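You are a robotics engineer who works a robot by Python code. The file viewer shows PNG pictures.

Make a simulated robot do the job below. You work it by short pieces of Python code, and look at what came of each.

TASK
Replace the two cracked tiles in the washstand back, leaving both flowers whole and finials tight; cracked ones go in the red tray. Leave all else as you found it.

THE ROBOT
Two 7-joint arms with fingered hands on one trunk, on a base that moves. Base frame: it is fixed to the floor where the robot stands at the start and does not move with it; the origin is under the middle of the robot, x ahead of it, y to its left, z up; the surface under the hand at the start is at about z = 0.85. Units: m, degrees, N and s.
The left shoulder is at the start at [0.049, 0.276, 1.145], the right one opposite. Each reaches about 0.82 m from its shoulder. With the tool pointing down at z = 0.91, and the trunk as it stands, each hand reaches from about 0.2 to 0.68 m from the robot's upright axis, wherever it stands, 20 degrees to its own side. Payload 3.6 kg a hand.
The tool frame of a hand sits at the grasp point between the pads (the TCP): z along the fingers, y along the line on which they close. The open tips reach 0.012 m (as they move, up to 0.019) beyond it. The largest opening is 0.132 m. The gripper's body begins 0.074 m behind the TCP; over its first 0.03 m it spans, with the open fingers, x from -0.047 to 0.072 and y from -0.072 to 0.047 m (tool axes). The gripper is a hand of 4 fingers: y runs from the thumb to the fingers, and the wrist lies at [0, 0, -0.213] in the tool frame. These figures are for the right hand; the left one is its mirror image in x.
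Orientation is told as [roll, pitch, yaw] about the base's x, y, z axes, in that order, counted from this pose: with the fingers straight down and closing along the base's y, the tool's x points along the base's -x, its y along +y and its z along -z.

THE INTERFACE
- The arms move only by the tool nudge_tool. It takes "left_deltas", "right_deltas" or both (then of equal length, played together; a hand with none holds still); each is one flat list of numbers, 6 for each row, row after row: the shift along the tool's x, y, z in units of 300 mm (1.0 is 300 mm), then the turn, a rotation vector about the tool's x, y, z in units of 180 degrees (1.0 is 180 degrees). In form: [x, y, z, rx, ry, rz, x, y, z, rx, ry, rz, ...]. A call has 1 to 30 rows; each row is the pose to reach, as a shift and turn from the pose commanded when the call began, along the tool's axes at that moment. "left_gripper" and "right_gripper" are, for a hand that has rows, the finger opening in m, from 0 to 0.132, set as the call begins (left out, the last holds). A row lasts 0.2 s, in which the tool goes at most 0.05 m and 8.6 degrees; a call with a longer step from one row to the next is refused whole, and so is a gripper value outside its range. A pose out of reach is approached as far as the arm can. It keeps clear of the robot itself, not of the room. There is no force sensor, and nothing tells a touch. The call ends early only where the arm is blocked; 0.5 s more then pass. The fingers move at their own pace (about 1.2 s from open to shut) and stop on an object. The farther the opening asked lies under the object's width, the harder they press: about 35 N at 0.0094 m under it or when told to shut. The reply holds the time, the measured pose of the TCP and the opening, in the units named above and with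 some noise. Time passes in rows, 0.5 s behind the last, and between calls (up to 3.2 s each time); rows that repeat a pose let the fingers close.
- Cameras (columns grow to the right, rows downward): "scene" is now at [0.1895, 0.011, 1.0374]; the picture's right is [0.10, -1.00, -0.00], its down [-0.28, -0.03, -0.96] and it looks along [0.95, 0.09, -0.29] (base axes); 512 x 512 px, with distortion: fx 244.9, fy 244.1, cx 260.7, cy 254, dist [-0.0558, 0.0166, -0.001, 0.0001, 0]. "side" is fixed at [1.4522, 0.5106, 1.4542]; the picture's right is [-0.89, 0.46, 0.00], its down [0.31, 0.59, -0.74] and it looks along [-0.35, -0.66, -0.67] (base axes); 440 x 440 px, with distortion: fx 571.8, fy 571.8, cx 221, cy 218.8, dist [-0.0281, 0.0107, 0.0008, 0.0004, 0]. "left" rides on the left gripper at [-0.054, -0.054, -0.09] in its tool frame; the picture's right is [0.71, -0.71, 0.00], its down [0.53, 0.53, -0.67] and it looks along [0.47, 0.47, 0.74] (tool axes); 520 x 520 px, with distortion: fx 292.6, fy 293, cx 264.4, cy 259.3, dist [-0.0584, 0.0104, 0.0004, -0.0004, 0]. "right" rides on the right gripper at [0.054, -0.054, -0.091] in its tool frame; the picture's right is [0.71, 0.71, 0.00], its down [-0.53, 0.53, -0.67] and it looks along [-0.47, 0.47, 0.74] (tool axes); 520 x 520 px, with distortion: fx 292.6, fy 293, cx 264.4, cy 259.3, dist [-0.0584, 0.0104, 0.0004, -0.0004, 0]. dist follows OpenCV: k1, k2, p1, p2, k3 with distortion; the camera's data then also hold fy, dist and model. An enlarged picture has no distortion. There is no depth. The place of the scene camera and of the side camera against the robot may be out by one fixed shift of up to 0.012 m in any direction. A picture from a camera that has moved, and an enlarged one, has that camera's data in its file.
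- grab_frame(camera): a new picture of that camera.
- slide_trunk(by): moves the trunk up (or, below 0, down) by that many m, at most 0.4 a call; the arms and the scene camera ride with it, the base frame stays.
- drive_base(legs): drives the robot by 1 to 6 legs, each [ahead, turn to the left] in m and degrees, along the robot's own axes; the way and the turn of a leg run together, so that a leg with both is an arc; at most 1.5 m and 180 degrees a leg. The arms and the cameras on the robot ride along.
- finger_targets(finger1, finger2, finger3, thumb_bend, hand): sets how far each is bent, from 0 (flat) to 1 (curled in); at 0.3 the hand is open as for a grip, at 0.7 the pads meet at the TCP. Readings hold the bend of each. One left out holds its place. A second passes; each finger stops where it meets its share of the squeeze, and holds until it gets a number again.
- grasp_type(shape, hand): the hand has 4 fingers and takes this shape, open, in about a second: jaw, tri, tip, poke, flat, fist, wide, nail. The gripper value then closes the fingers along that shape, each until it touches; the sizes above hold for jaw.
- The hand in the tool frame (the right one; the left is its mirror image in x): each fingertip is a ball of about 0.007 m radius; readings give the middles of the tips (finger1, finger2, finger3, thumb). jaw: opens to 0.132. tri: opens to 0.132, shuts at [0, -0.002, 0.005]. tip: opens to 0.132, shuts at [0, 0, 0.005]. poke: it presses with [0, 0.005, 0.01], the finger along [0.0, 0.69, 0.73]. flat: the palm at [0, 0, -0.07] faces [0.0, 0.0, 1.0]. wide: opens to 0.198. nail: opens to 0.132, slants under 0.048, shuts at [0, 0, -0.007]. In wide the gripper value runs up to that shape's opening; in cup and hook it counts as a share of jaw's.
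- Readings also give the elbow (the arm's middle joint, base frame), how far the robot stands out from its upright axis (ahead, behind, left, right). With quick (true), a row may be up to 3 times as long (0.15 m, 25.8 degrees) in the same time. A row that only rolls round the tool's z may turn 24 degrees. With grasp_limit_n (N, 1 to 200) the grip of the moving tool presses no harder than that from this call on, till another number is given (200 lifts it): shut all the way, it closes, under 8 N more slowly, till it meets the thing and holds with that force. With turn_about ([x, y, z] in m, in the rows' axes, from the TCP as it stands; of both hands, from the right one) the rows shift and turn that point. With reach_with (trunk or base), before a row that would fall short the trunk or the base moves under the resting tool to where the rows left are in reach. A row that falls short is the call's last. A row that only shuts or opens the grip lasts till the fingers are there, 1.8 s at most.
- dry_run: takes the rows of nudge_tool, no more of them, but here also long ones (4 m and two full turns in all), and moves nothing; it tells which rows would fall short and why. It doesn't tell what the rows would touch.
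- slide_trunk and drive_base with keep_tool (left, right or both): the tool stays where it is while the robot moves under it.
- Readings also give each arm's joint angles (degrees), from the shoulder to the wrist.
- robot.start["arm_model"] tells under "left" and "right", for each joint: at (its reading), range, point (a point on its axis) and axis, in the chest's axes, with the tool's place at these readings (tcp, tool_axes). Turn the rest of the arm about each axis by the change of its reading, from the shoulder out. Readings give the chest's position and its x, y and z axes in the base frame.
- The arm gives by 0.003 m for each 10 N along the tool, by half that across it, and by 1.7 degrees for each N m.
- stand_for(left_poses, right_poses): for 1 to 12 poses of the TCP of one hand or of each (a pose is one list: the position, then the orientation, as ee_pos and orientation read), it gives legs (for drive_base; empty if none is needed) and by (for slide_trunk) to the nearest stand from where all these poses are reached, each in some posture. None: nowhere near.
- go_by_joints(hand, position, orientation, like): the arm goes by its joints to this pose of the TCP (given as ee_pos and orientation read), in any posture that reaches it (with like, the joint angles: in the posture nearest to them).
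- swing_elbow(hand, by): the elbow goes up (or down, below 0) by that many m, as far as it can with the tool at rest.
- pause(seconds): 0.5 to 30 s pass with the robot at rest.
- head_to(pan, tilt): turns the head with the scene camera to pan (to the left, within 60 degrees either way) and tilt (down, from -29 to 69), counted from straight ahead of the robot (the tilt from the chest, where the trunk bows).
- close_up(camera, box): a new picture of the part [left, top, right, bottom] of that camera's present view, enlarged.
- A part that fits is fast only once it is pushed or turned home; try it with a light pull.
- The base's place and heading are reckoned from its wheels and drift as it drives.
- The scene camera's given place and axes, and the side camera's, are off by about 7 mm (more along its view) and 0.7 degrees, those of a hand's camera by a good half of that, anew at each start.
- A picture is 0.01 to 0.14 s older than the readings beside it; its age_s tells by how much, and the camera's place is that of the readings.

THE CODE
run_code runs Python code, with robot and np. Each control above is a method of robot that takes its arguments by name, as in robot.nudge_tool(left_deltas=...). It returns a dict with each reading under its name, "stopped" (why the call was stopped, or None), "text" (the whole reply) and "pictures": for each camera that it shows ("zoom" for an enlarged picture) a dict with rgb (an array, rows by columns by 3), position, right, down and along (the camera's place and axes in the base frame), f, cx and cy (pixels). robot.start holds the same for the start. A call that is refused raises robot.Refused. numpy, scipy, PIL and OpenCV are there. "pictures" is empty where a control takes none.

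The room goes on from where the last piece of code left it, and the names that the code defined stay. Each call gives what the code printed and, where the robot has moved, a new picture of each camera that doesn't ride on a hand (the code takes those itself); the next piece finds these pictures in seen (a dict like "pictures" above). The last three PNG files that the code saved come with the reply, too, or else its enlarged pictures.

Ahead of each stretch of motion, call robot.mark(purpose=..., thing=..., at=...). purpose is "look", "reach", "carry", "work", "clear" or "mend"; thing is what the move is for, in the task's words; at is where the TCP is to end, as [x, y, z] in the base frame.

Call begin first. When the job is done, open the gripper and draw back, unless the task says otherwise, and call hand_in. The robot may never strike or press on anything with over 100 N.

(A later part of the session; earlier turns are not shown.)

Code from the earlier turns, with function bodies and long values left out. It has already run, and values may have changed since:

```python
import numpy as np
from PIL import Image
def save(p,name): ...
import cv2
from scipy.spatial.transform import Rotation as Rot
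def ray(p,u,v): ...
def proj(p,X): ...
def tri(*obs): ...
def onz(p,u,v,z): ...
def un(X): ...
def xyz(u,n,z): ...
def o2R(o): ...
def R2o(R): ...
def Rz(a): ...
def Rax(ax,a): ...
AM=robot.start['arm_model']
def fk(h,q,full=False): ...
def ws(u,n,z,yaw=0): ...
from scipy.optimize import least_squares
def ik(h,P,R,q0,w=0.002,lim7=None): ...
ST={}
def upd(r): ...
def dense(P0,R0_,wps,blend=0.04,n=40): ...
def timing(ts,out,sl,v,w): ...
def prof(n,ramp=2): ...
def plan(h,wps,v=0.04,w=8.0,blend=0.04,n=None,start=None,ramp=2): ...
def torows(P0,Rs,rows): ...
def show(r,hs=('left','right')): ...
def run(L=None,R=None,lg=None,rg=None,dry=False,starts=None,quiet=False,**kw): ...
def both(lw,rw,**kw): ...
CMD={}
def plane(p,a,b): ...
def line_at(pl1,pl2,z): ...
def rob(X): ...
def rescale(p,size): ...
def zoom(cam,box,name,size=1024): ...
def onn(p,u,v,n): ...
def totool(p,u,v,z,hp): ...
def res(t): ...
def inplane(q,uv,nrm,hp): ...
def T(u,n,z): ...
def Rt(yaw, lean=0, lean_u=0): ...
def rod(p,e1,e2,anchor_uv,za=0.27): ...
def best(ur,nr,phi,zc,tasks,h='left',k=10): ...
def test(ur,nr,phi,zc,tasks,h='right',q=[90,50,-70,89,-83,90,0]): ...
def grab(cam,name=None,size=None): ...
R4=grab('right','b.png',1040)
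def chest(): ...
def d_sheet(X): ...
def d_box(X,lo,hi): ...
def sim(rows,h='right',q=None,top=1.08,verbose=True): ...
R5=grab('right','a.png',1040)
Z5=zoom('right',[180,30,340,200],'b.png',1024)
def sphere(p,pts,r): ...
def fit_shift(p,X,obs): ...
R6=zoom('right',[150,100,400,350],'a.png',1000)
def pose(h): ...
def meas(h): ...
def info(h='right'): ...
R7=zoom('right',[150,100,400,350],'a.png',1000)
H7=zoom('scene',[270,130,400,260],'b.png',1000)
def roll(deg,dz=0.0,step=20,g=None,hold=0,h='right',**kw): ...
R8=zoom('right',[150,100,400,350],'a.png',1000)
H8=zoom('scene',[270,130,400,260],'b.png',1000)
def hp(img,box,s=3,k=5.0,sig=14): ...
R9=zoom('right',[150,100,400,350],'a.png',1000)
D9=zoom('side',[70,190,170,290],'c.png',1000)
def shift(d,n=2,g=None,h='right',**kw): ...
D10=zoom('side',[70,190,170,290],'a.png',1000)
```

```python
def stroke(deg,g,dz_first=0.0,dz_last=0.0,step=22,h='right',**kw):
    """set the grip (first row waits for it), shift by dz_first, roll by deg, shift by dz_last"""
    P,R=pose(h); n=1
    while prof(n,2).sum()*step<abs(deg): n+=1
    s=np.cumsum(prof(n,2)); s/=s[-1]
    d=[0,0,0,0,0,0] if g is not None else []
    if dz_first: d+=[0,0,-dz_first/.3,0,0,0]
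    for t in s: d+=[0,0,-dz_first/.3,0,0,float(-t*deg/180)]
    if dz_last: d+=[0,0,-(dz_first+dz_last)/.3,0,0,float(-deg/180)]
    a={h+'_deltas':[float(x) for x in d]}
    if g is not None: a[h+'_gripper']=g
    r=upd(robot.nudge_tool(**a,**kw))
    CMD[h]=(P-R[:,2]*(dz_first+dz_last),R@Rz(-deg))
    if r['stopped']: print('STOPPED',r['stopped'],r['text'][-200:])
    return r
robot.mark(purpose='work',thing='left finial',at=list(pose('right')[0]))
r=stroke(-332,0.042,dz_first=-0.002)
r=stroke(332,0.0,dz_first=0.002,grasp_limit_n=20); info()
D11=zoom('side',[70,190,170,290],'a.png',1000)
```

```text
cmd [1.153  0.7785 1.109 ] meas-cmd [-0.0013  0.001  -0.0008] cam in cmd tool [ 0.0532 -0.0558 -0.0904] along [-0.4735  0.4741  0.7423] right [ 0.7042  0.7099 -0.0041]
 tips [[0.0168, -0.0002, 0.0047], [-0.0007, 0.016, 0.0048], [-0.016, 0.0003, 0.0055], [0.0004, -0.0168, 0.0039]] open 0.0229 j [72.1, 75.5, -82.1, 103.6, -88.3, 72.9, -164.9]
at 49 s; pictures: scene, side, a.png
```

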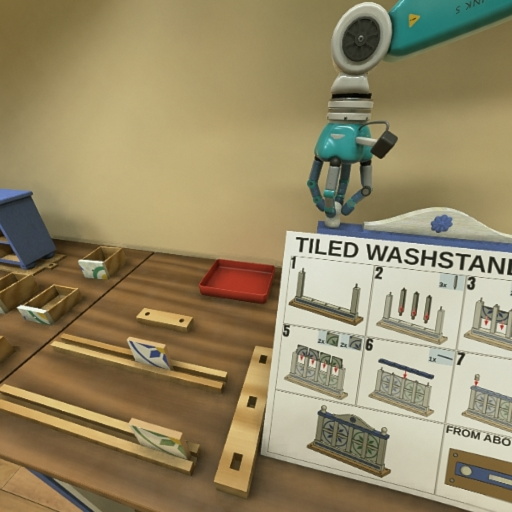

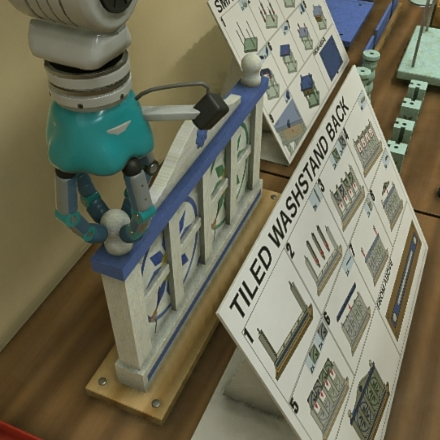

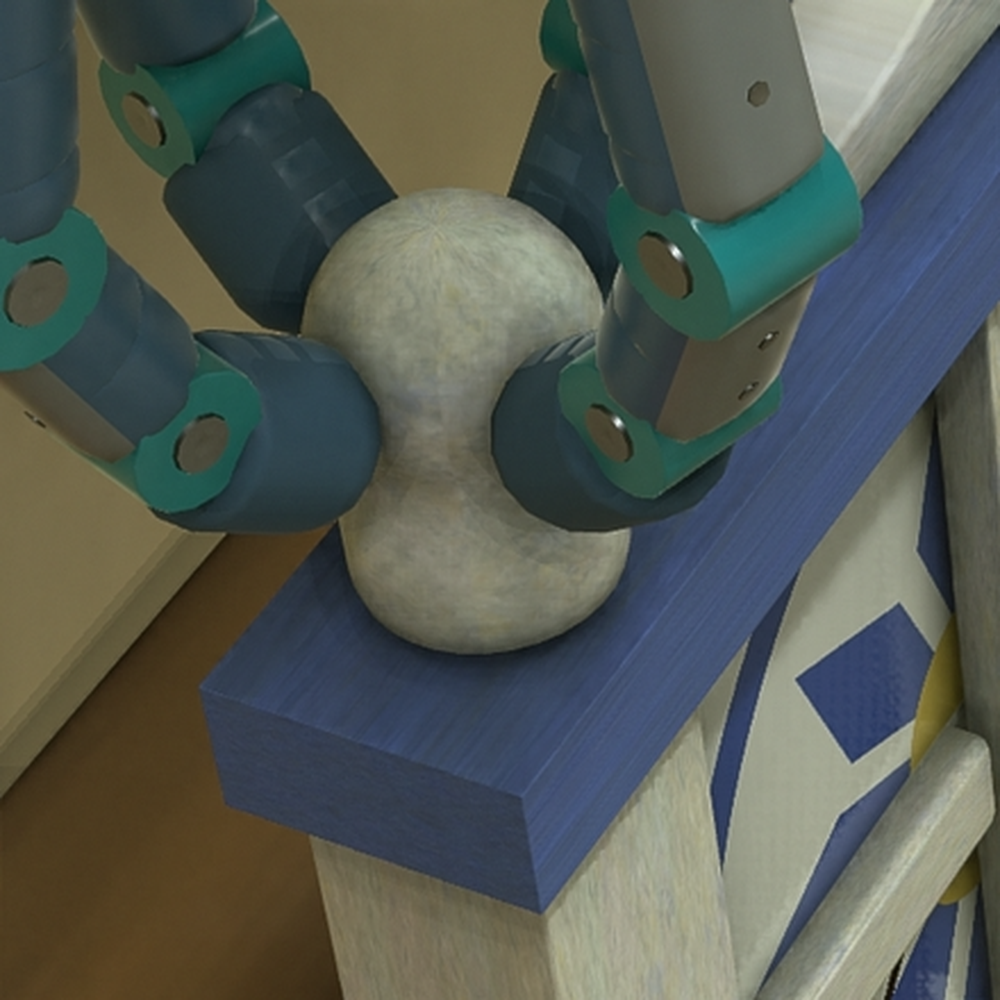

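```python
def ball_top(p,x0=400,x1=480,y0=60,y1=260):
    g=cv2.GaussianBlur(p['rgb'][:,:,2].astype(float),(0,0),1.5)[y0:y1,x0:x1].mean(1); d=np.diff(g); return y0+int(np.argmax(d))
r=shift([0,0,0.003],2); info()
D12=zoom('side',[70,190,170,290],'a.png',1000)
print([ball_top(p) for p in (D9,D10,D11,D12)])
```

```text
cmd [1.153  0.7785 1.112 ] meas-cmd [-0.0014  0.001  -0.0035] cam in cmd tool [ 0.0536 -0.0546 -0.0874] along [-0.4758  0.4695  0.7437] right [ 0.7017  0.7124 -0.0009]
 tips [[0.0168, -0.0002, 0.0047], [-0.0007, 0.016, 0.0048], [-0.0148, 0.0003, 0.0049], [0.0004, -0.0168, 0.0039]] open 0.0231 j [72.2, 75.6, -82.1, 103.9, -88.2, 73.0, -164.6]
[198, 198, 188, 188]
at 50 s; pictures: scene, side, a.png
```

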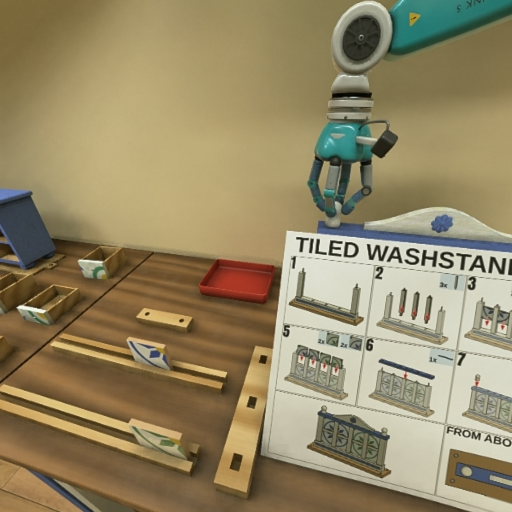

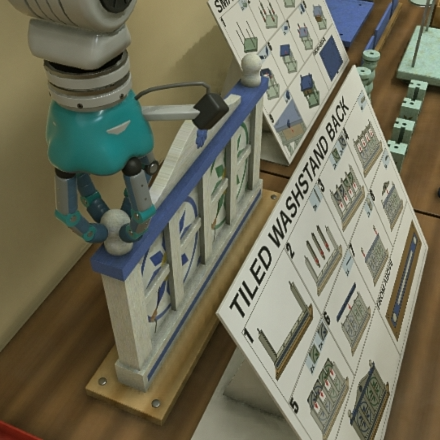

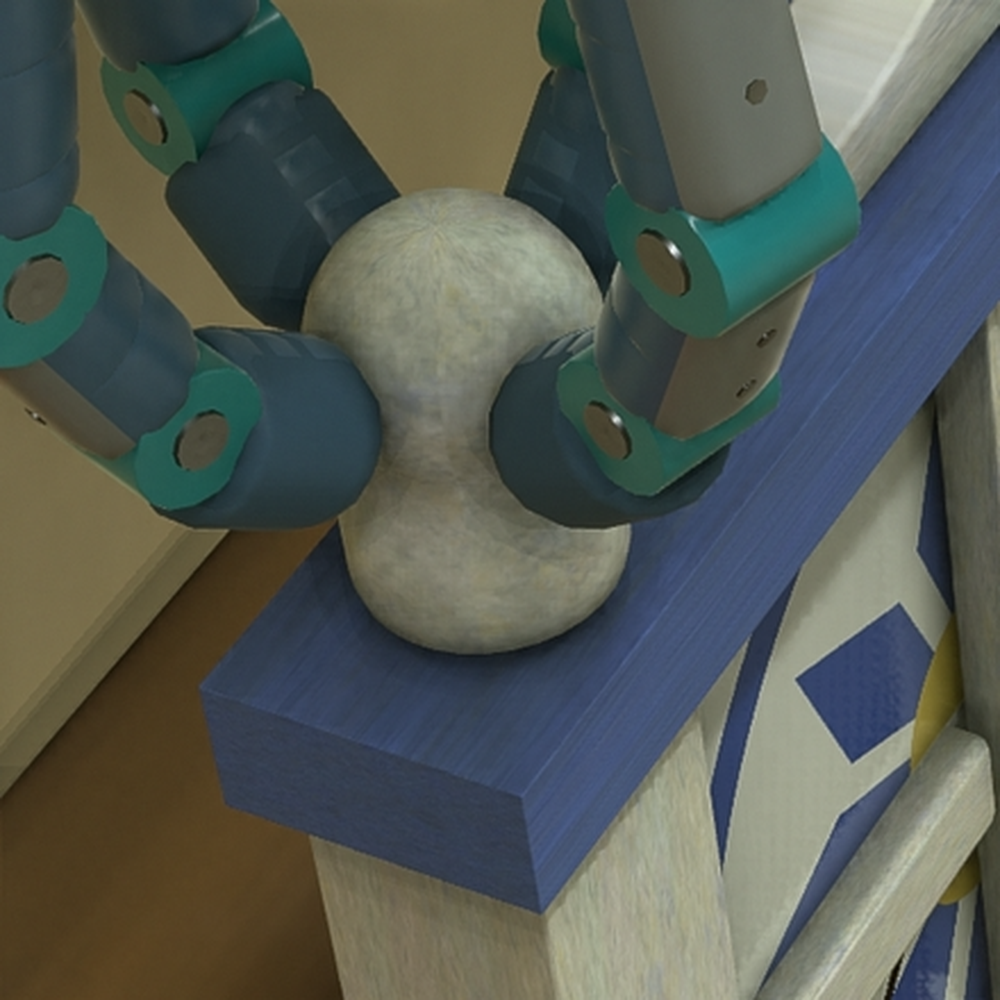

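```python
zg=1.1075; prev=188; nL=2
for k in range(3):
    r=stroke(-332,0.042,dz_first=zg-pose('right')[0][2])
    if r['stopped']: break
    r=stroke(332,0.0,dz_first=0.004); nL+=1
    D=zoom('side',[70,190,170,290],'a.png',1000); t=ball_top(D); print(nL,t,prev-t); info()
    if r['stopped'] or prev-t>17: break
    prev=t; zg+=0.00092
```

```text
3 181 7
 cmd [1.153  0.7785 1.1115] meas-cmd [-0.0019 -0.0011 -0.0021] cam in cmd tool [ 0.0539 -0.0564 -0.088 ] along [-0.4751  0.4734  0.7416] right [0.7061 0.7081 0.0004]
 tips [[0.016, 0.0005, 0.005], [0.0008, 0.0166, 0.0051], [-0.0154, -0.0004, 0.0047], [0.0008, -0.0165, 0.0037]] open 0.0212 j [71.7, 75.4, -81.6, 103.9, -88.8, 73.3, -164.5]
4 173 8
 cmd [1.153  0.7785 1.1124] meas-cmd [-0.0019  0.0008  0.0002] cam in cmd tool [ 0.0532 -0.0553 -0.0886] along [-0.4744  0.4693  0.7448] right [ 0.7021  0.7121 -0.0014]
 tips [[0.017, -0.0001, 0.005], [0.0006, 0.0161, 0.0051], [-0.0148, 0.0004, 0.0034], [-0.0001, -0.0163, 0.0049]] open 0.0211 j [72.0, 75.7, -81.4, 103.9, -88.3, 73.5, -164.6]
5 155 18
 cmd [1.153  0.7785 1.1133] meas-cmd [-0.0012  0.0005  0.0018] cam in cmd tool [ 0.0535 -0.0538 -0.0916] along [-0.4772  0.4753  0.7392] right [ 0.7024  0.7117 -0.0039]
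 tips [[0.018, 0.001, 0.005], [0.0001, 0.0138, 0.0048], [-0.0163, -0.0005, 0.0034], [-0.0005, -0.0178, 0.0043]] open 0.0221 j [72.1, 75.8, -81.4, 104.1, -88.4, 73.3, -164.5]
at 80 s; pictures: scene, side, a.png
```

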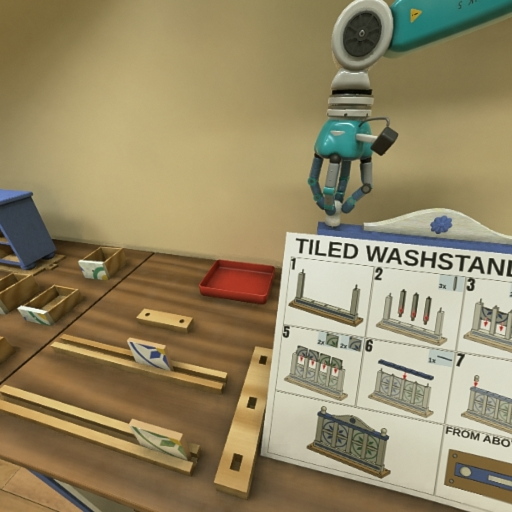

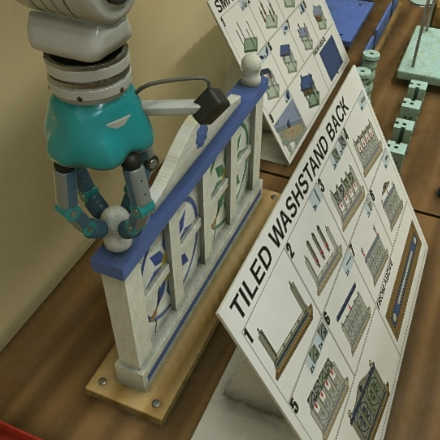

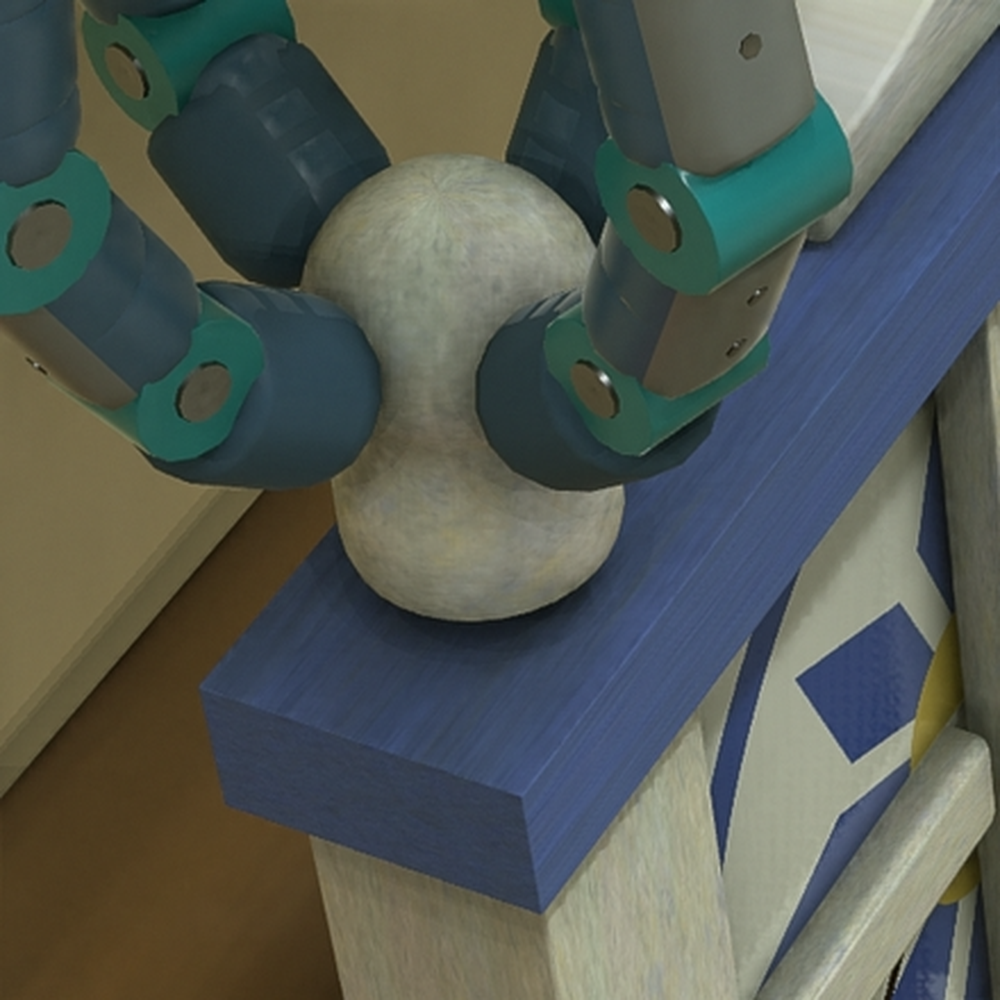

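```python
PL=pose('right')[0].copy(); FLfree=(PL.copy(),342)
uL=un(PL); print(uL,R2o(pose('right')[1]))
rows=plan('right',[(PL+[0,0,0.03],Rt(342)),(T(1.27,.76,1.14),Rt(290)),(T(1.35,.69,1.02),Rt(225)),(T(1.36,.675,.915),Rt(185))],v=[0.015,0.04,0.04,0.035],blend=[0.012,0.05,0.05])
print(len(rows)); sim(rows,top=1.125); run(R=rows,dry=True)
```

```text
[1.153  0.7785 1.1133] [  0.    0.  -68.2]
24
end q [ 66.  23. -88.  56. -99.  63.  -2.] elbow [1.1042 0.6601 1.2624] {'reach': (-0.0, 23), 'ang': (-0.0, 23), 'jmargin': (7.046, 1), 'fore-sheet': (0.025, 23)}
24 rows: ['every row is in reach', 'right fingertips at the last pose, as now bent (base frame): [[1.49, 0.337, 0.911], [1.467, 0.339, 0.911], [1.467, 0.361, 0.912], [1.491, 0.362, 0.911]]']
at 80 s; pictures: scene, side
```

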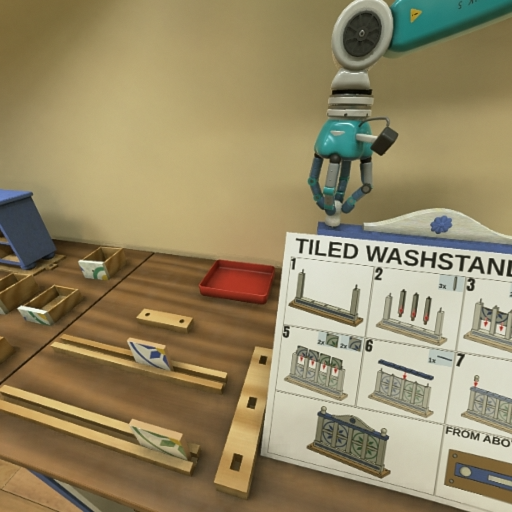

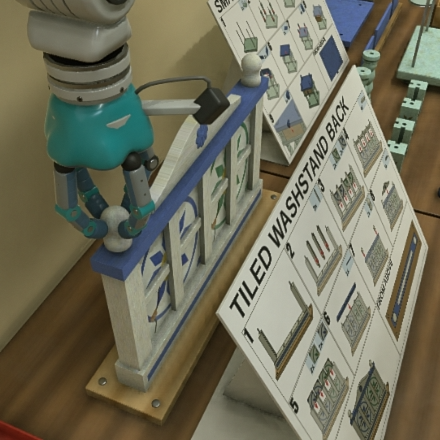

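```python
A=zoom('scene',[300,0,512,150],None,1200)
A['position']=A['position']+T(0.005,0.025,-0.0225)
c0,Rc=chest(); pts=fk('right',ST['right_joint angles'],True)[2]@Rc.T+c0; el,wr=pts[3],pts[5]
im=A['rgb'].copy()
for t in (1,.85,.7,.55,.4):
    X=el+(wr-el)*t; uv=proj(A,X)[0]; dep=(X-A['position'])@A['along']
    cv2.circle(im,(int(uv[0]),int(uv[1])),int(0.04*A['f']/dep),(255,0,0),2)
Image.fromarray(im).save('a.png')
B=grab('side','b.png',880)
```

```text
at 80 s; pictures: a.png, b.png
```

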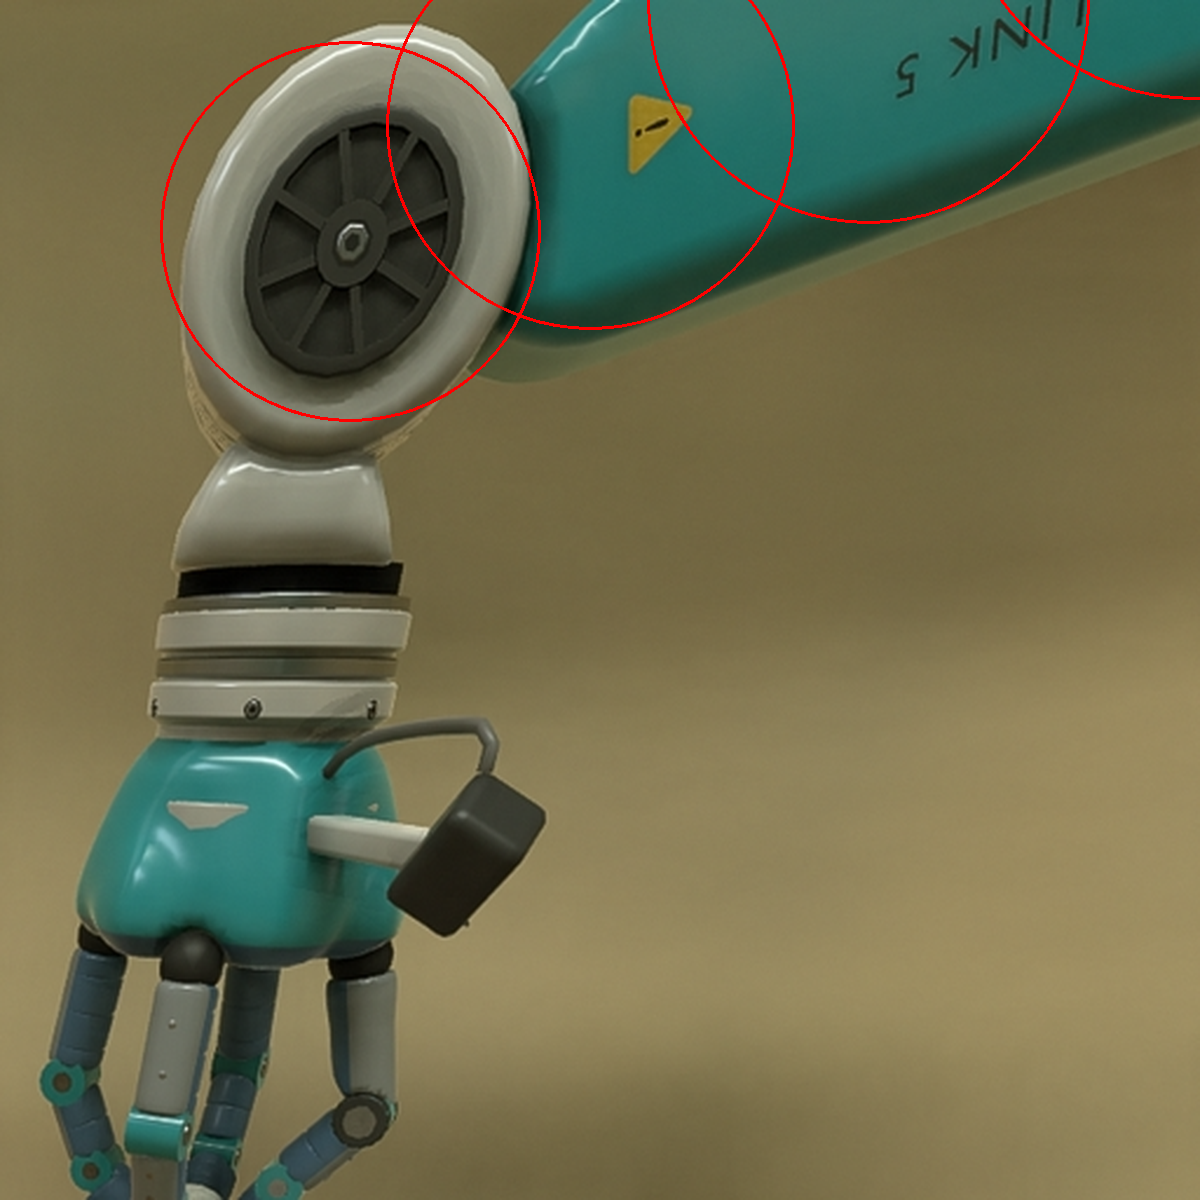

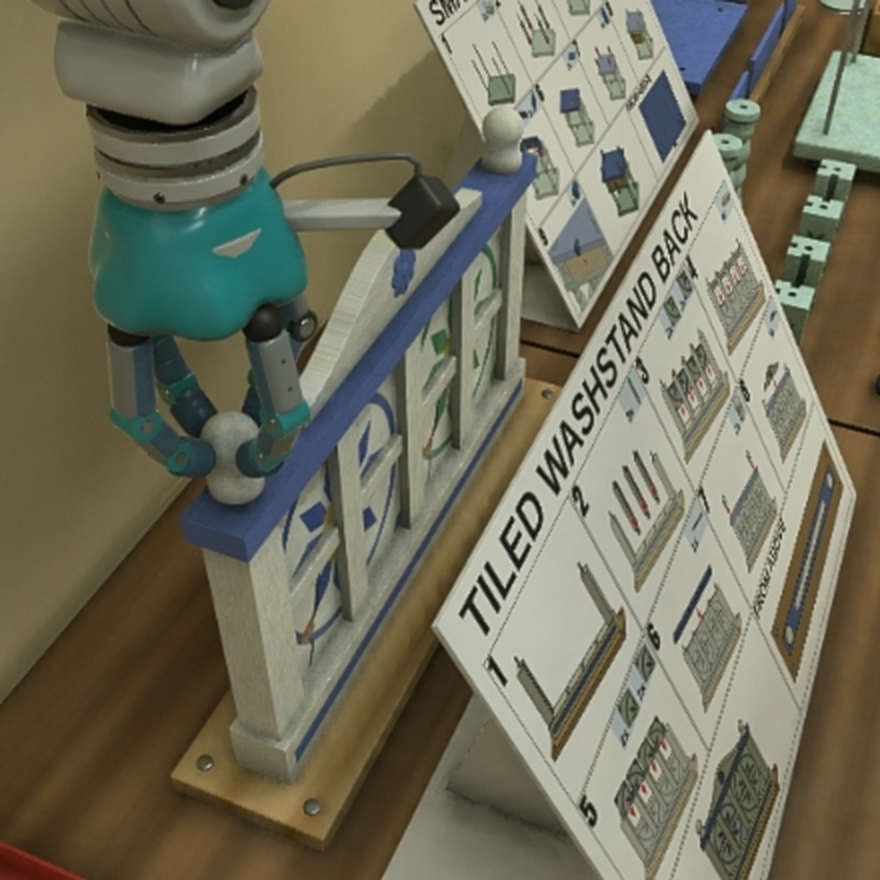

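```python
def clear(q,h='right'):
    c0,Rc=chest(); pts=fk(h,q,True)[2]@Rc.T+c0; sh,el,wr=pts[1],pts[3],pts[5]
    f=min(d_sheet(el+(wr-el)*t) for t in np.linspace(0,1,21))-0.043
    e=min(d_sheet(sh+(el-sh)*t) for t in np.linspace(0.3,1,11))-0.055
    return round(min(f,e),3),np.round(un(el),2)
def ik_up(P,R,q0,h='right',wz=0.3):
    c0,Rc=chest(); m=AM[h]; lo=np.array(m['range'])[:,0]+3.; hi=np.array(m['range'])[:,1]-3.; lo[6],hi[6]=-500,500
    Pc,Rr=Rc.T@(P-c0),Rc.T@R
    def f(q):
        p,Rq,pts=fk(h,q,True); return np.concatenate([(p-Pc)*30,Rot.from_matrix(Rq@Rr.T).as_rotvec()*6,[wz*(0.4-pts[3][2])]])
    s=least_squares(f,np.clip(q0,lo+.1,hi-.1),bounds=(lo,hi)); return s.x,np.linalg.norm(fk(h,s.x)[0]-Pc)
def probe(nm,P,R):
    c0,Rc=chest(); q,e,ea=ik('right',Rc.T@(P-c0),Rc.T@R,[72,60,-82,100,-88,73,0],lim7=500)
    q2,e2=ik_up(P,R,q)
    print(f'{nm:14s} nat',np.round(q),round(e,3),*clear(q),'| up',np.round(q2),round(e2,3),*clear(q2))
for u,n in [(1.36,.675),(1.30,.675),(1.29,.72),(1.28,.76),(1.25,.76),(1.33,.63),(1.275,.535),(1.34,.53),(1.40,.53),(1.15,.465),(1.22,.88)]:
    probe(f'{u},{n}',T(u,n,.889),Rt(150))
probe('green v',T(1.335,.474,.918),Rt(135)); probe('green lean',T(1.335,.483,.918),Rt(90,28))
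probe('blue v',T(1.423,.59,.918),Rt(135)); probe('blue lean',T(1.423,.60,.918),Rt(90,28))
probe('park tile',T(1.335,.586,.918),Rt(135)); probe('park tile g',T(1.43,.474,.918),Rt(135)); probe('behind',T(.98,.875,.87),Rt(45))
for az in (0,30,45,70):
    probe(f'tray {az}',T(1.31,.84,.89),Rz(az)@Rt(90,-32))
```

```text
1.36,0.675     nat [ 64.  19. -89.  50. -98.  61.  30.] 0.0 0.01 [1.11 0.65 1.25] | up [  84.    8. -144.   49.  -34.   37.   16.] 0.0 0.053 [1.18 0.61 1.32]
1.3,0.675      nat [  61.   32.  -91.   70. -104.   59.   39.] 0.0 -0.007 [1.05 0.69 1.26] | up [  88.   17. -144.   69.  -47.   26.   27.] 0.0 0.022 [1.16 0.65 1.35]
1.29,0.72      nat [  61.   33.  -89.   63. -100.   59.   30.] 0.0 0.02 [1.05 0.69 1.26] | up [  85.   20. -144.   63.  -40.   29.   15.] 0.0 0.032 [1.14 0.66 1.34]
1.28,0.76      nat [ 60.  34. -87.  56. -96.  58.  20.] 0.0 0.045 [1.04 0.69 1.26] | up [  82.   22. -144.   55.  -34.   33.    5.] 0.0 0.051 [1.13 0.67 1.33]
1.25,0.76      nat [ 59.  39. -88.  64. -98.  57.  24.] 0.0 0.05 [1.01 0.7  1.26] | up [  83.   27. -144.   64.  -40.   29.    8.] 0.0 0.052 [1.11 0.68 1.34]
1.33,0.63      nat [  63.   25.  -92.   69. -105.   60.   45.] 0.0 -0.004 [1.08 0.67 1.25] | up [  89.   10. -144.   68.  -46.   27.   33.] 0.0 0.049 [1.18 0.62 1.35]
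1.275,0.535    nat [  61.   28.  -96.   93. -118.   63.   69.] 0.0 0.022 [1.06 0.67 1.24] | up [  95.    6. -144.   92.  -89.   18.   86.] 0.0 0.068 [1.2  0.59 1.38]
1.34,0.53      nat [  64.   18.  -95.   77. -111.   63.   62.] 0.0 0.037 [1.11 0.64 1.24] | up [  95.   -1. -144.   76.  -55.   22.   55.] 0.0 0.111 [1.22 0.56 1.36]
1.4,0.53       nat [  66.    7.  -93.   57. -104.   63.   51.] 0.0 0.062 [1.15 0.6  1.24] | up [  91.   -7. -144.   56.  -38.   33.   38.] 0.0 0.135 [1.22 0.54 1.33]
1.15,0.465     nat [  52.   36. -104.  119. -138.   70.   91.] 0.0 0.022 [1.   0.69 1.22] | up [  91.    7. -144.  117. -145.   35.  143.] 0.0 0.108 [1.19 0.6  1.35]
1.22,0.88      nat [ 60.  24. -84.  11. -78.  61. -21.] 0.001 0.054 [1.08 0.66 1.24] | up [  63.   24. -119.   12.  -44.   57.  -22.] 0.001 0.057 [1.08 0.66 1.24]
green v        nat [  67.   16.  -95.   86. -113.   67.   89.] 0.0 0.068 [1.13 0.64 1.25] | up [ 105.   -8. -144.   85.  -53.   18.   80.] 0.0 0.158 [1.24 0.52 1.4 ]
green lean     nat [ 57.  23. -83.  74. -85.  61.  98.] 0.0 0.006 [1.08 0.65 1.22] | up [  93.    6. -144.   73.    9.   32.   50.] 0.0 0.075 [1.2  0.59 1.36]
blue v         nat [ 69.   7. -89.  46. -98.  65.  53.] 0.0 0.068 [1.16 0.6  1.26] | up [  89.   -3. -144.   45.  -31.   42.   40.] 0.0 0.124 [1.21 0.56 1.33]
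blue lean      nat [ 67.   0. -87.  11. -61.  73.  58.] 0.011 0.051 [1.18 0.56 1.24] | up [ 67.   0. -87.  11. -61.  73.  58.] 0.011 0.051 [1.18 0.56 1.24]
park tile      nat [  66.   25.  -92.   79. -107.   64.   70.] 0.0 0.027 [1.09 0.67 1.27] | up [  97.    7. -144.   78.  -49.   24.   58.] 0.0 0.084 [1.2  0.6  1.39]
park tile g    nat [  70.   -0.  -92.   54. -102.   66.   71.] 0.0 0.1 [1.18 0.56 1.25] | up [  96.  -14. -144.   54.  -31.   37.   55.] 0.0 0.192 [1.24 0.49 1.35]
behind         nat [ 42.  67. -84.  64. -84.  45.  92.] 0.0 0.103 [0.85 0.71 1.28] | up [  69.   57. -144.   63.  -24.   24.   66.] 0.0 0.131 [0.94 0.74 1.33]
tray 0         nat [  64.   23. -102.   46. -125.   53.  106.] 0.0 0.008 [1.09 0.66 1.25] | up [  77.   14. -144.   46.  -90.   36.  114.] 0.0 0.017 [1.14 0.64 1.29]
tray 30        nat [  59.   35.  -94.   60. -138.   41.   85.] 0.0 0.029 [1.03 0.69 1.25] | up [  79.   23. -144.   60. -126.   20.  120.] 0.0 0.028 [1.12 0.67 1.32]
tray 45        nat [  55.   39.  -87.   62. -136.   33.   63.] 0.0 0.039 [1.   0.7  1.24] | up [  79.   27. -144.   61. -148.   12.  126.] 0.0 0.044 [1.1  0.68 1.32]
tray 70        nat [  51.   40.  -79.   56. -102.   25.    2.] 0.0 0.052 [0.99 0.7  1.23] | up [  76.   30. -144.   55.   68.    8. -114.] 0.0 0.07 [1.08 0.69 1.31]
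at 80 s; pictures: none, as the robot has not moved
```

```python
PA=T(1.305,.74,.889)
rows=plan('right',[(PL+[0,0,0.03],Rt(342)),(T(1.255,.775,1.135),Rt(295)),(T(1.30,.745,1.02),Rt(235)),(PA+[0,0,.012],Rt(185))],v=[0.015,0.04,0.04,0.03],blend=[0.012,0.05,0.05])
print(len(rows)); sim(rows,top=1.125)
robot.mark(purpose='carry',thing='left finial',at=list(PA))
r=run(R=rows); info(); print(clear(ST['right_joint angles']))
H13=zoom('scene',[200,240,290,330],'a.png',1000)
R13=grab('right','b.png',1040)
D13=zoom('side',[70,190,170,290],'c.png',1000)
```

```text
24
end q [ 62.  31. -87.  57. -97.  60. -11.] elbow [1.0609 0.6852 1.2594] {'reach': (-0.0, 23), 'ang': (-0.0, 23), 'jmargin': (7.046, 1), 'fore-sheet': (0.031, 23), 'fore-frame': (0.032, 23)}
t 85.7 stopped None
right unz [1.3044 0.7402 0.9029] ori [ -0.3   0.1 134.6] open 0.0221 jaw bend [0.64, 0.65, 0.65, 0.63] q [61.8, 31.7, -86.5, 57.8, -98.4, 60.5, -10.1]
 cmd [1.305 0.74  0.901] meas-cmd [-0.0006  0.0002  0.0019] cam in cmd tool [ 0.0543 -0.0544 -0.0924] along [-0.4715  0.468   0.7474] right [ 0.7044  0.7098 -0.0001]
 tips [[0.018, 0.001, 0.005], [0.0001, 0.0138, 0.0048], [-0.0163, -0.0005, 0.0034], [-0.0005, -0.0178, 0.0043]] open 0.0221 j [61.8, 31.7, -86.5, 57.8, -98.4, 60.5, -10.1]
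(np.float64(0.036), array([1.06, 0.69, 1.26]))
at 86 s; pictures: scene, side, a.png, b.png, c.png
```

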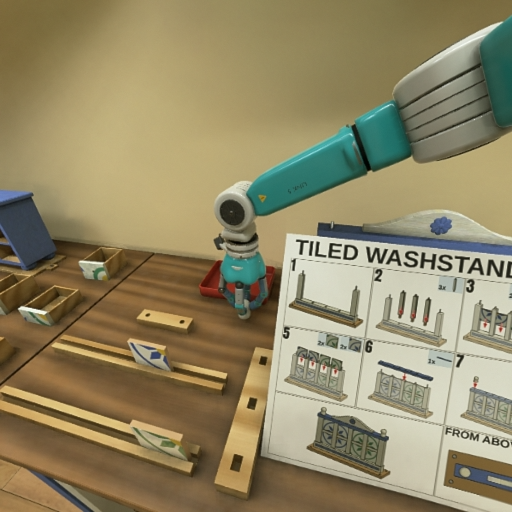

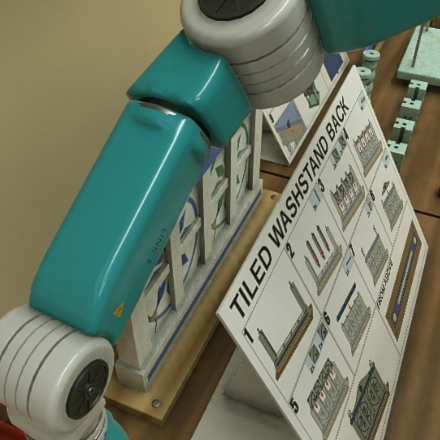

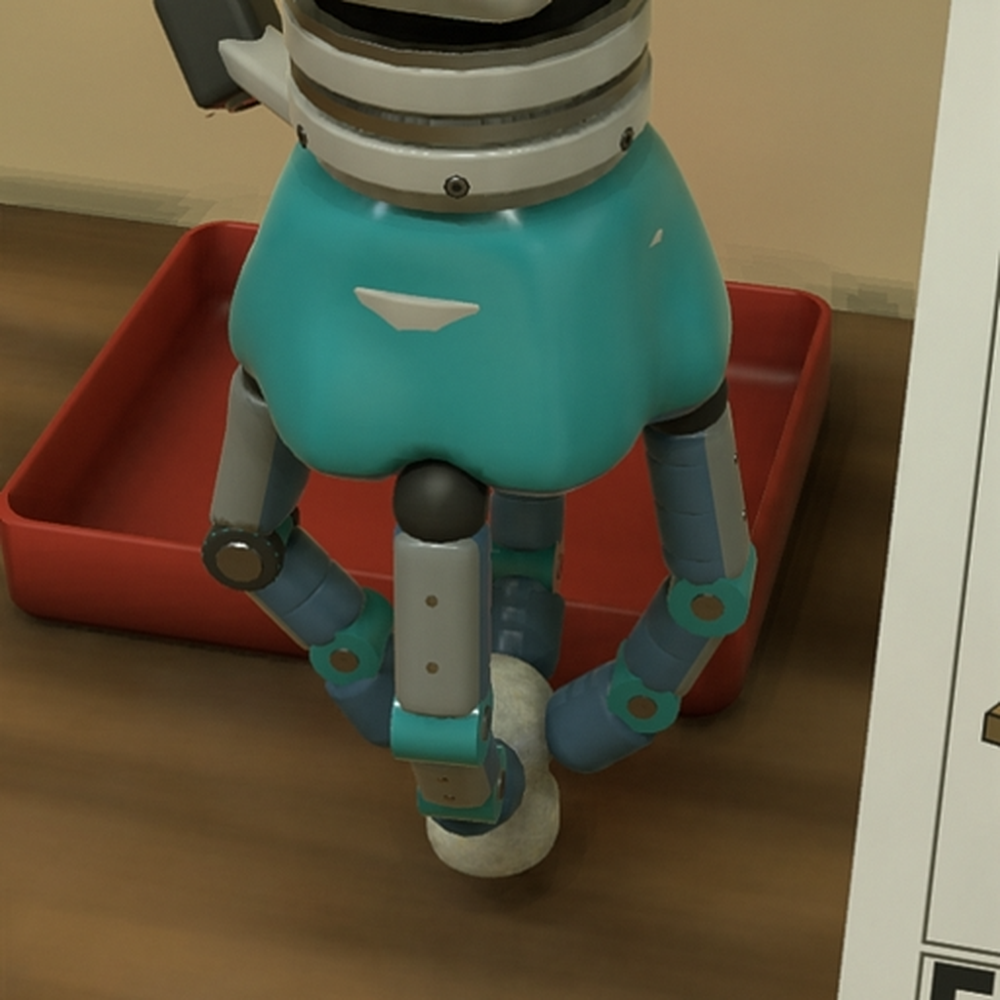

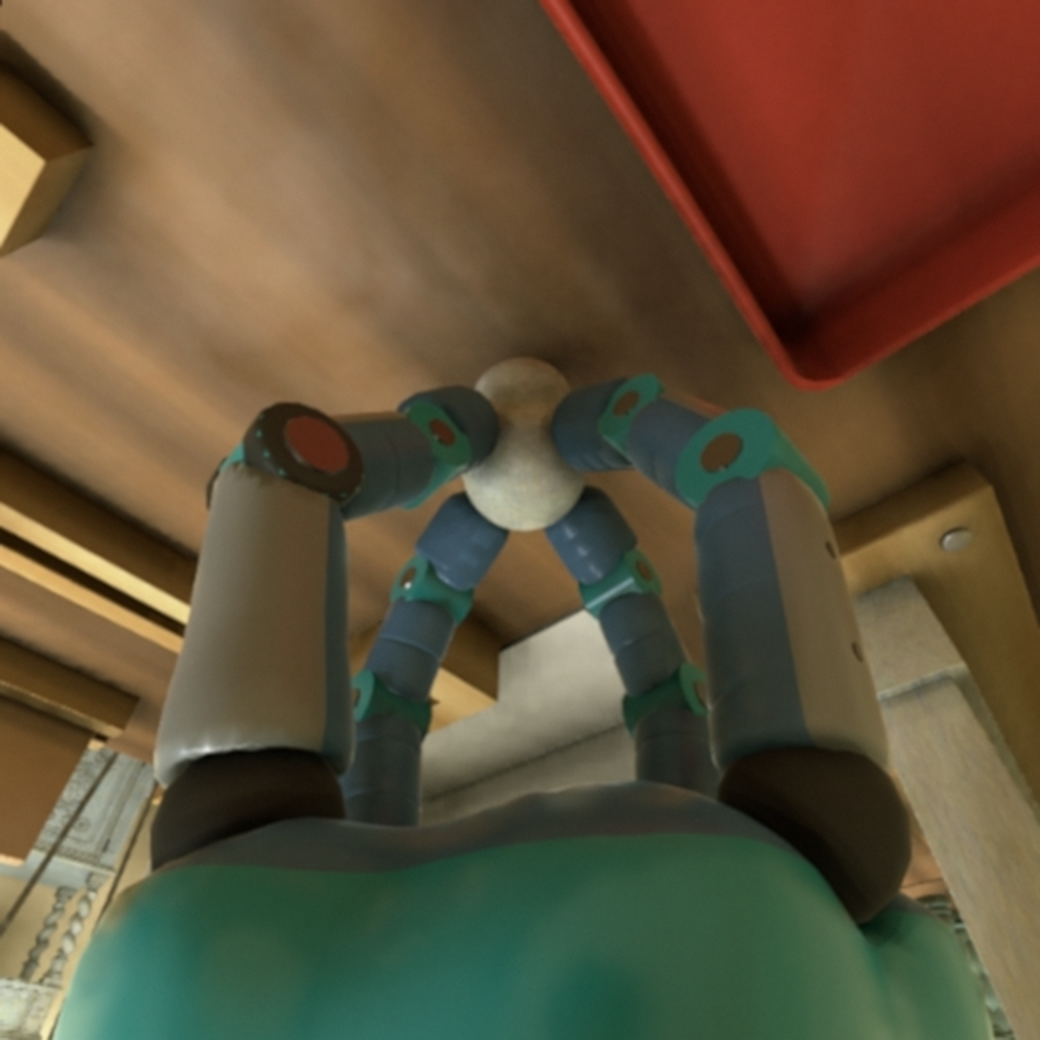

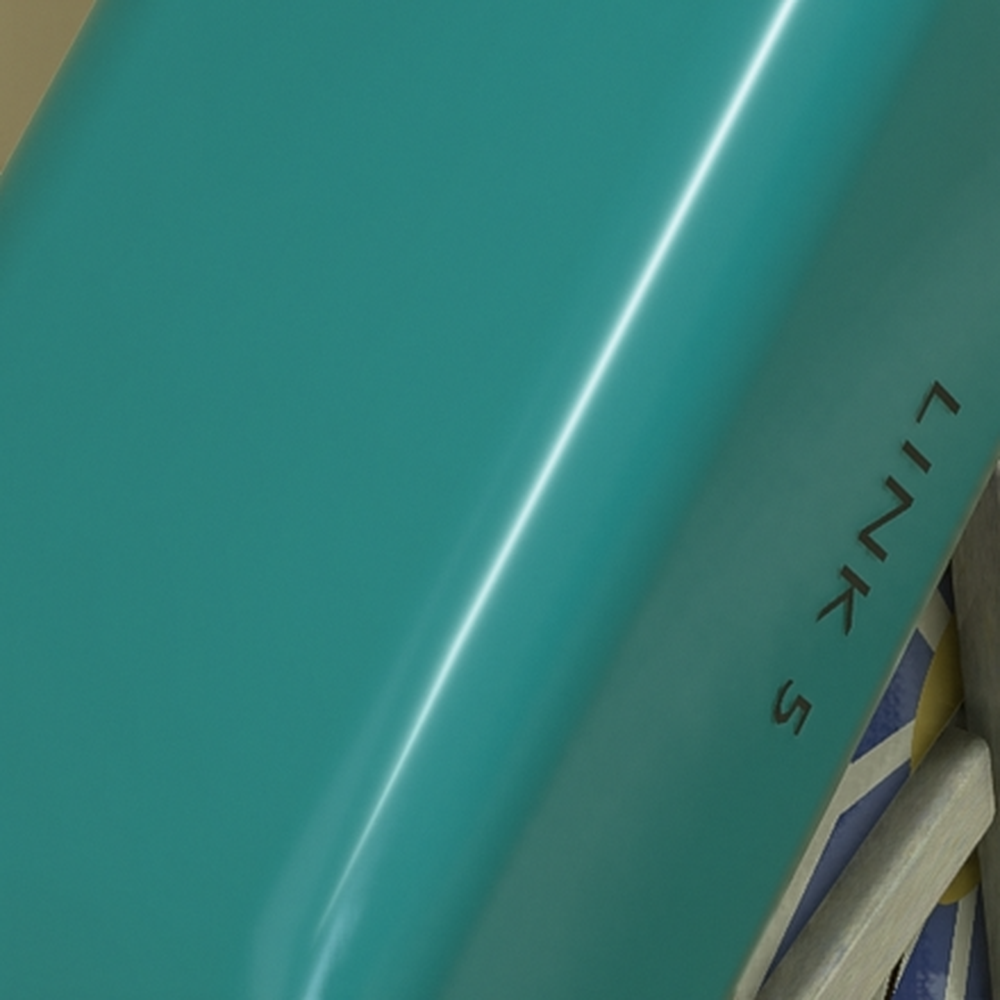

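```python
r=shift([0,0,-0.013],4); info()
H14=zoom('scene',[200,240,290,330],'a.png',1000)
R14=grab('right','b.png',1040)
```

```text
cmd [1.305 0.74  0.888] meas-cmd [0.0007 0.0012 0.0012] cam in cmd tool [ 0.0536 -0.0558 -0.0922] along [-0.4711  0.4671  0.7481] right [0.7059 0.7083 0.0023]
 tips [[0.018, 0.001, 0.005], [0.0001, 0.0138, 0.0048], [-0.0163, -0.0005, 0.0034], [-0.0005, -0.0178, 0.0043]] open 0.0221 j [60.8, 29.8, -86.5, 54.3, -98.2, 59.5, -12.1]
at 87 s; pictures: scene, side, a.png, b.png
```

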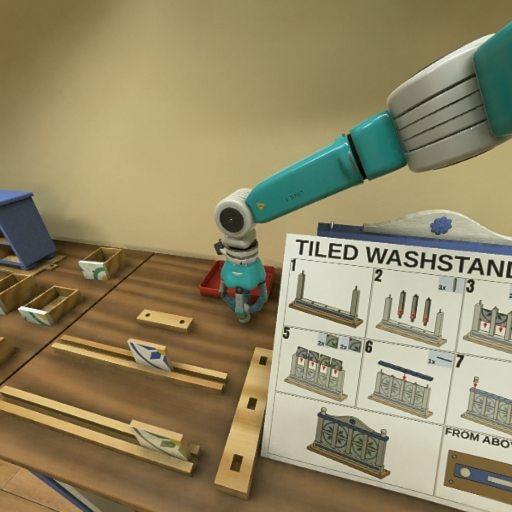

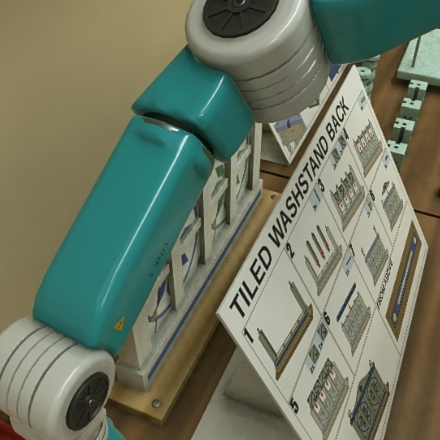

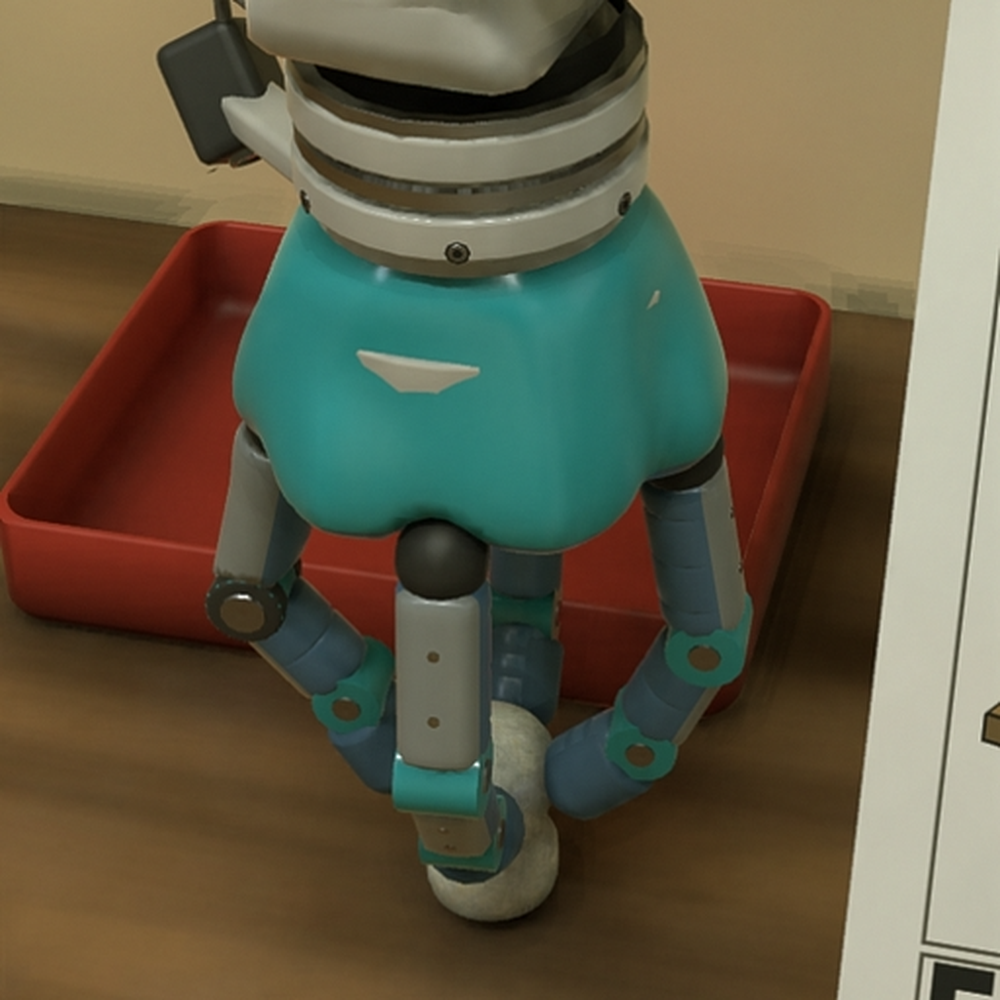

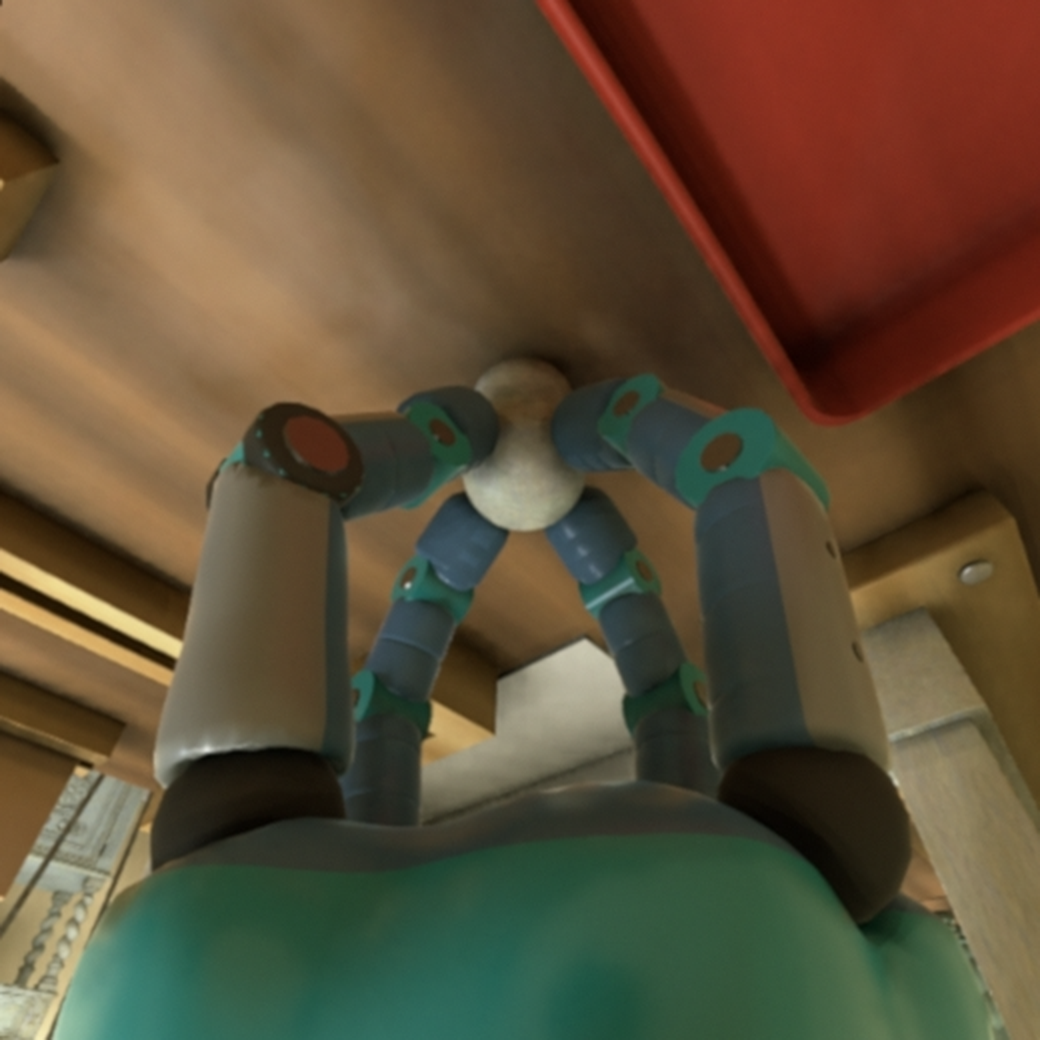

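```python
OBS={'screwB':[(R4,301,19),(R13,957,539),(R14,975,572)],
'screwF':[(Z5,768,386),(R6,628,24),(R7,622,19)],
'chTop':[(R13,47,167),(R4,553,308)],
'chBot':[(R13,92,146),(R14,59,161)],
'sheetbase':[(R5,698,192),(R13,592,608),(R14,587,637),(R4,497,21)],
'railTF':[(Z5,805,832),(R6,667,491),(R9,667,357)],
'crestB':[(Z5,300,316),(R6,133,157),(R7,106,146),(R9,12,336)],
'plateB':[(R4,294,55),(R13,993,487),(R14,1015,520)],
'ball':[(Z5,607,826),(R6,474,563),(R7,455,561)]}
def camfix(p,x):
    q=dict(p); M=np.array([p['right'],p['down'],p['along']]).T
    q['position']=np.array(p['position'])+M@x[:3]; M2=M@Rot.from_rotvec(x[3:6]).as_matrix()
    q['right'],q['down'],q['along']=M2.T; return q
def tri2(obs):
    A=np.zeros((3,3)); b_=np.zeros(3); rs=[]
    for p,u,v in obs:
        o,d=ray(p,u,v); M=np.eye(3)-np.outer(d,d); A+=M; b_+=M@o; rs.append((o,M))
    X=np.linalg.solve(A+1e-9*np.eye(3),b_); return X,np.concatenate([M@(X-o) for o,M in rs])
def resid(x):
    out=[tri2([(camfix(p,x),u,v) for p,u,v in o])[1]/0.0008 for o in OBS.values()]
    return np.concatenate(out+[x[:3]/0.003,x[3:]/0.006])
s=least_squares(resid,np.zeros(6)); XC=s.x; print(XC[:3],np.degrees(XC[3:]))
for k,o in OBS.items():
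    X0,e0=tri2(o); X,e=tri2([(camfix(p,XC),u,v) for p,u,v in o]); print(k,un(X0),round(np.abs(e0).max(),4),'->',un(X),round(np.abs(e).max(),4))
q=camfix(R14,XC); P,R=pose('right')
print('base edge',totool(q,524,357,0.036,(P,R)),totool(q,524,357,0.040,(P,R)))
```

```text
[0.0023 0.     0.0001] [-0.0803 -0.0221 -0.1035]
screwB [1.1768 0.8134 0.8596] 0.0018 -> [1.1781 0.8138 0.8611] 0.001
screwF [1.183  0.7452 0.8425] 0.0006 -> [1.1839 0.7439 0.8448] 0.0006
chTop [1.4069 0.7053 0.8676] 0.0012 -> [1.4079 0.704  0.8643] 0.0003
chBot [1.4041 0.7157 0.8687] 0.0001 -> [1.4026 0.7168 0.8682] 0.0001
sheetbase [1.2136 0.6936 0.8462] 0.0038 -> [1.2137 0.6941 0.8473] 0.0024
railTF [1.1742 0.7625 1.0673] 0.0024 -> [1.1751 0.7608 1.0686] 0.0019
crestB [1.1    0.7851 1.0814] 0.0008 -> [1.1016 0.7835 1.0818] 0.001
plateB [1.1925 0.8278 0.8593] 0.0015 -> [1.1938 0.828  0.861 ] 0.0009
ball [1.1516 0.7793 1.097 ] 0.0003 -> [1.1528 0.7775 1.0975] 0.0003
base edge [ 0.0095 -0.0109  0.036 ] [ 0.0081 -0.0095  0.04  ]
at 87 s; pictures: none, as the robot has not moved
```

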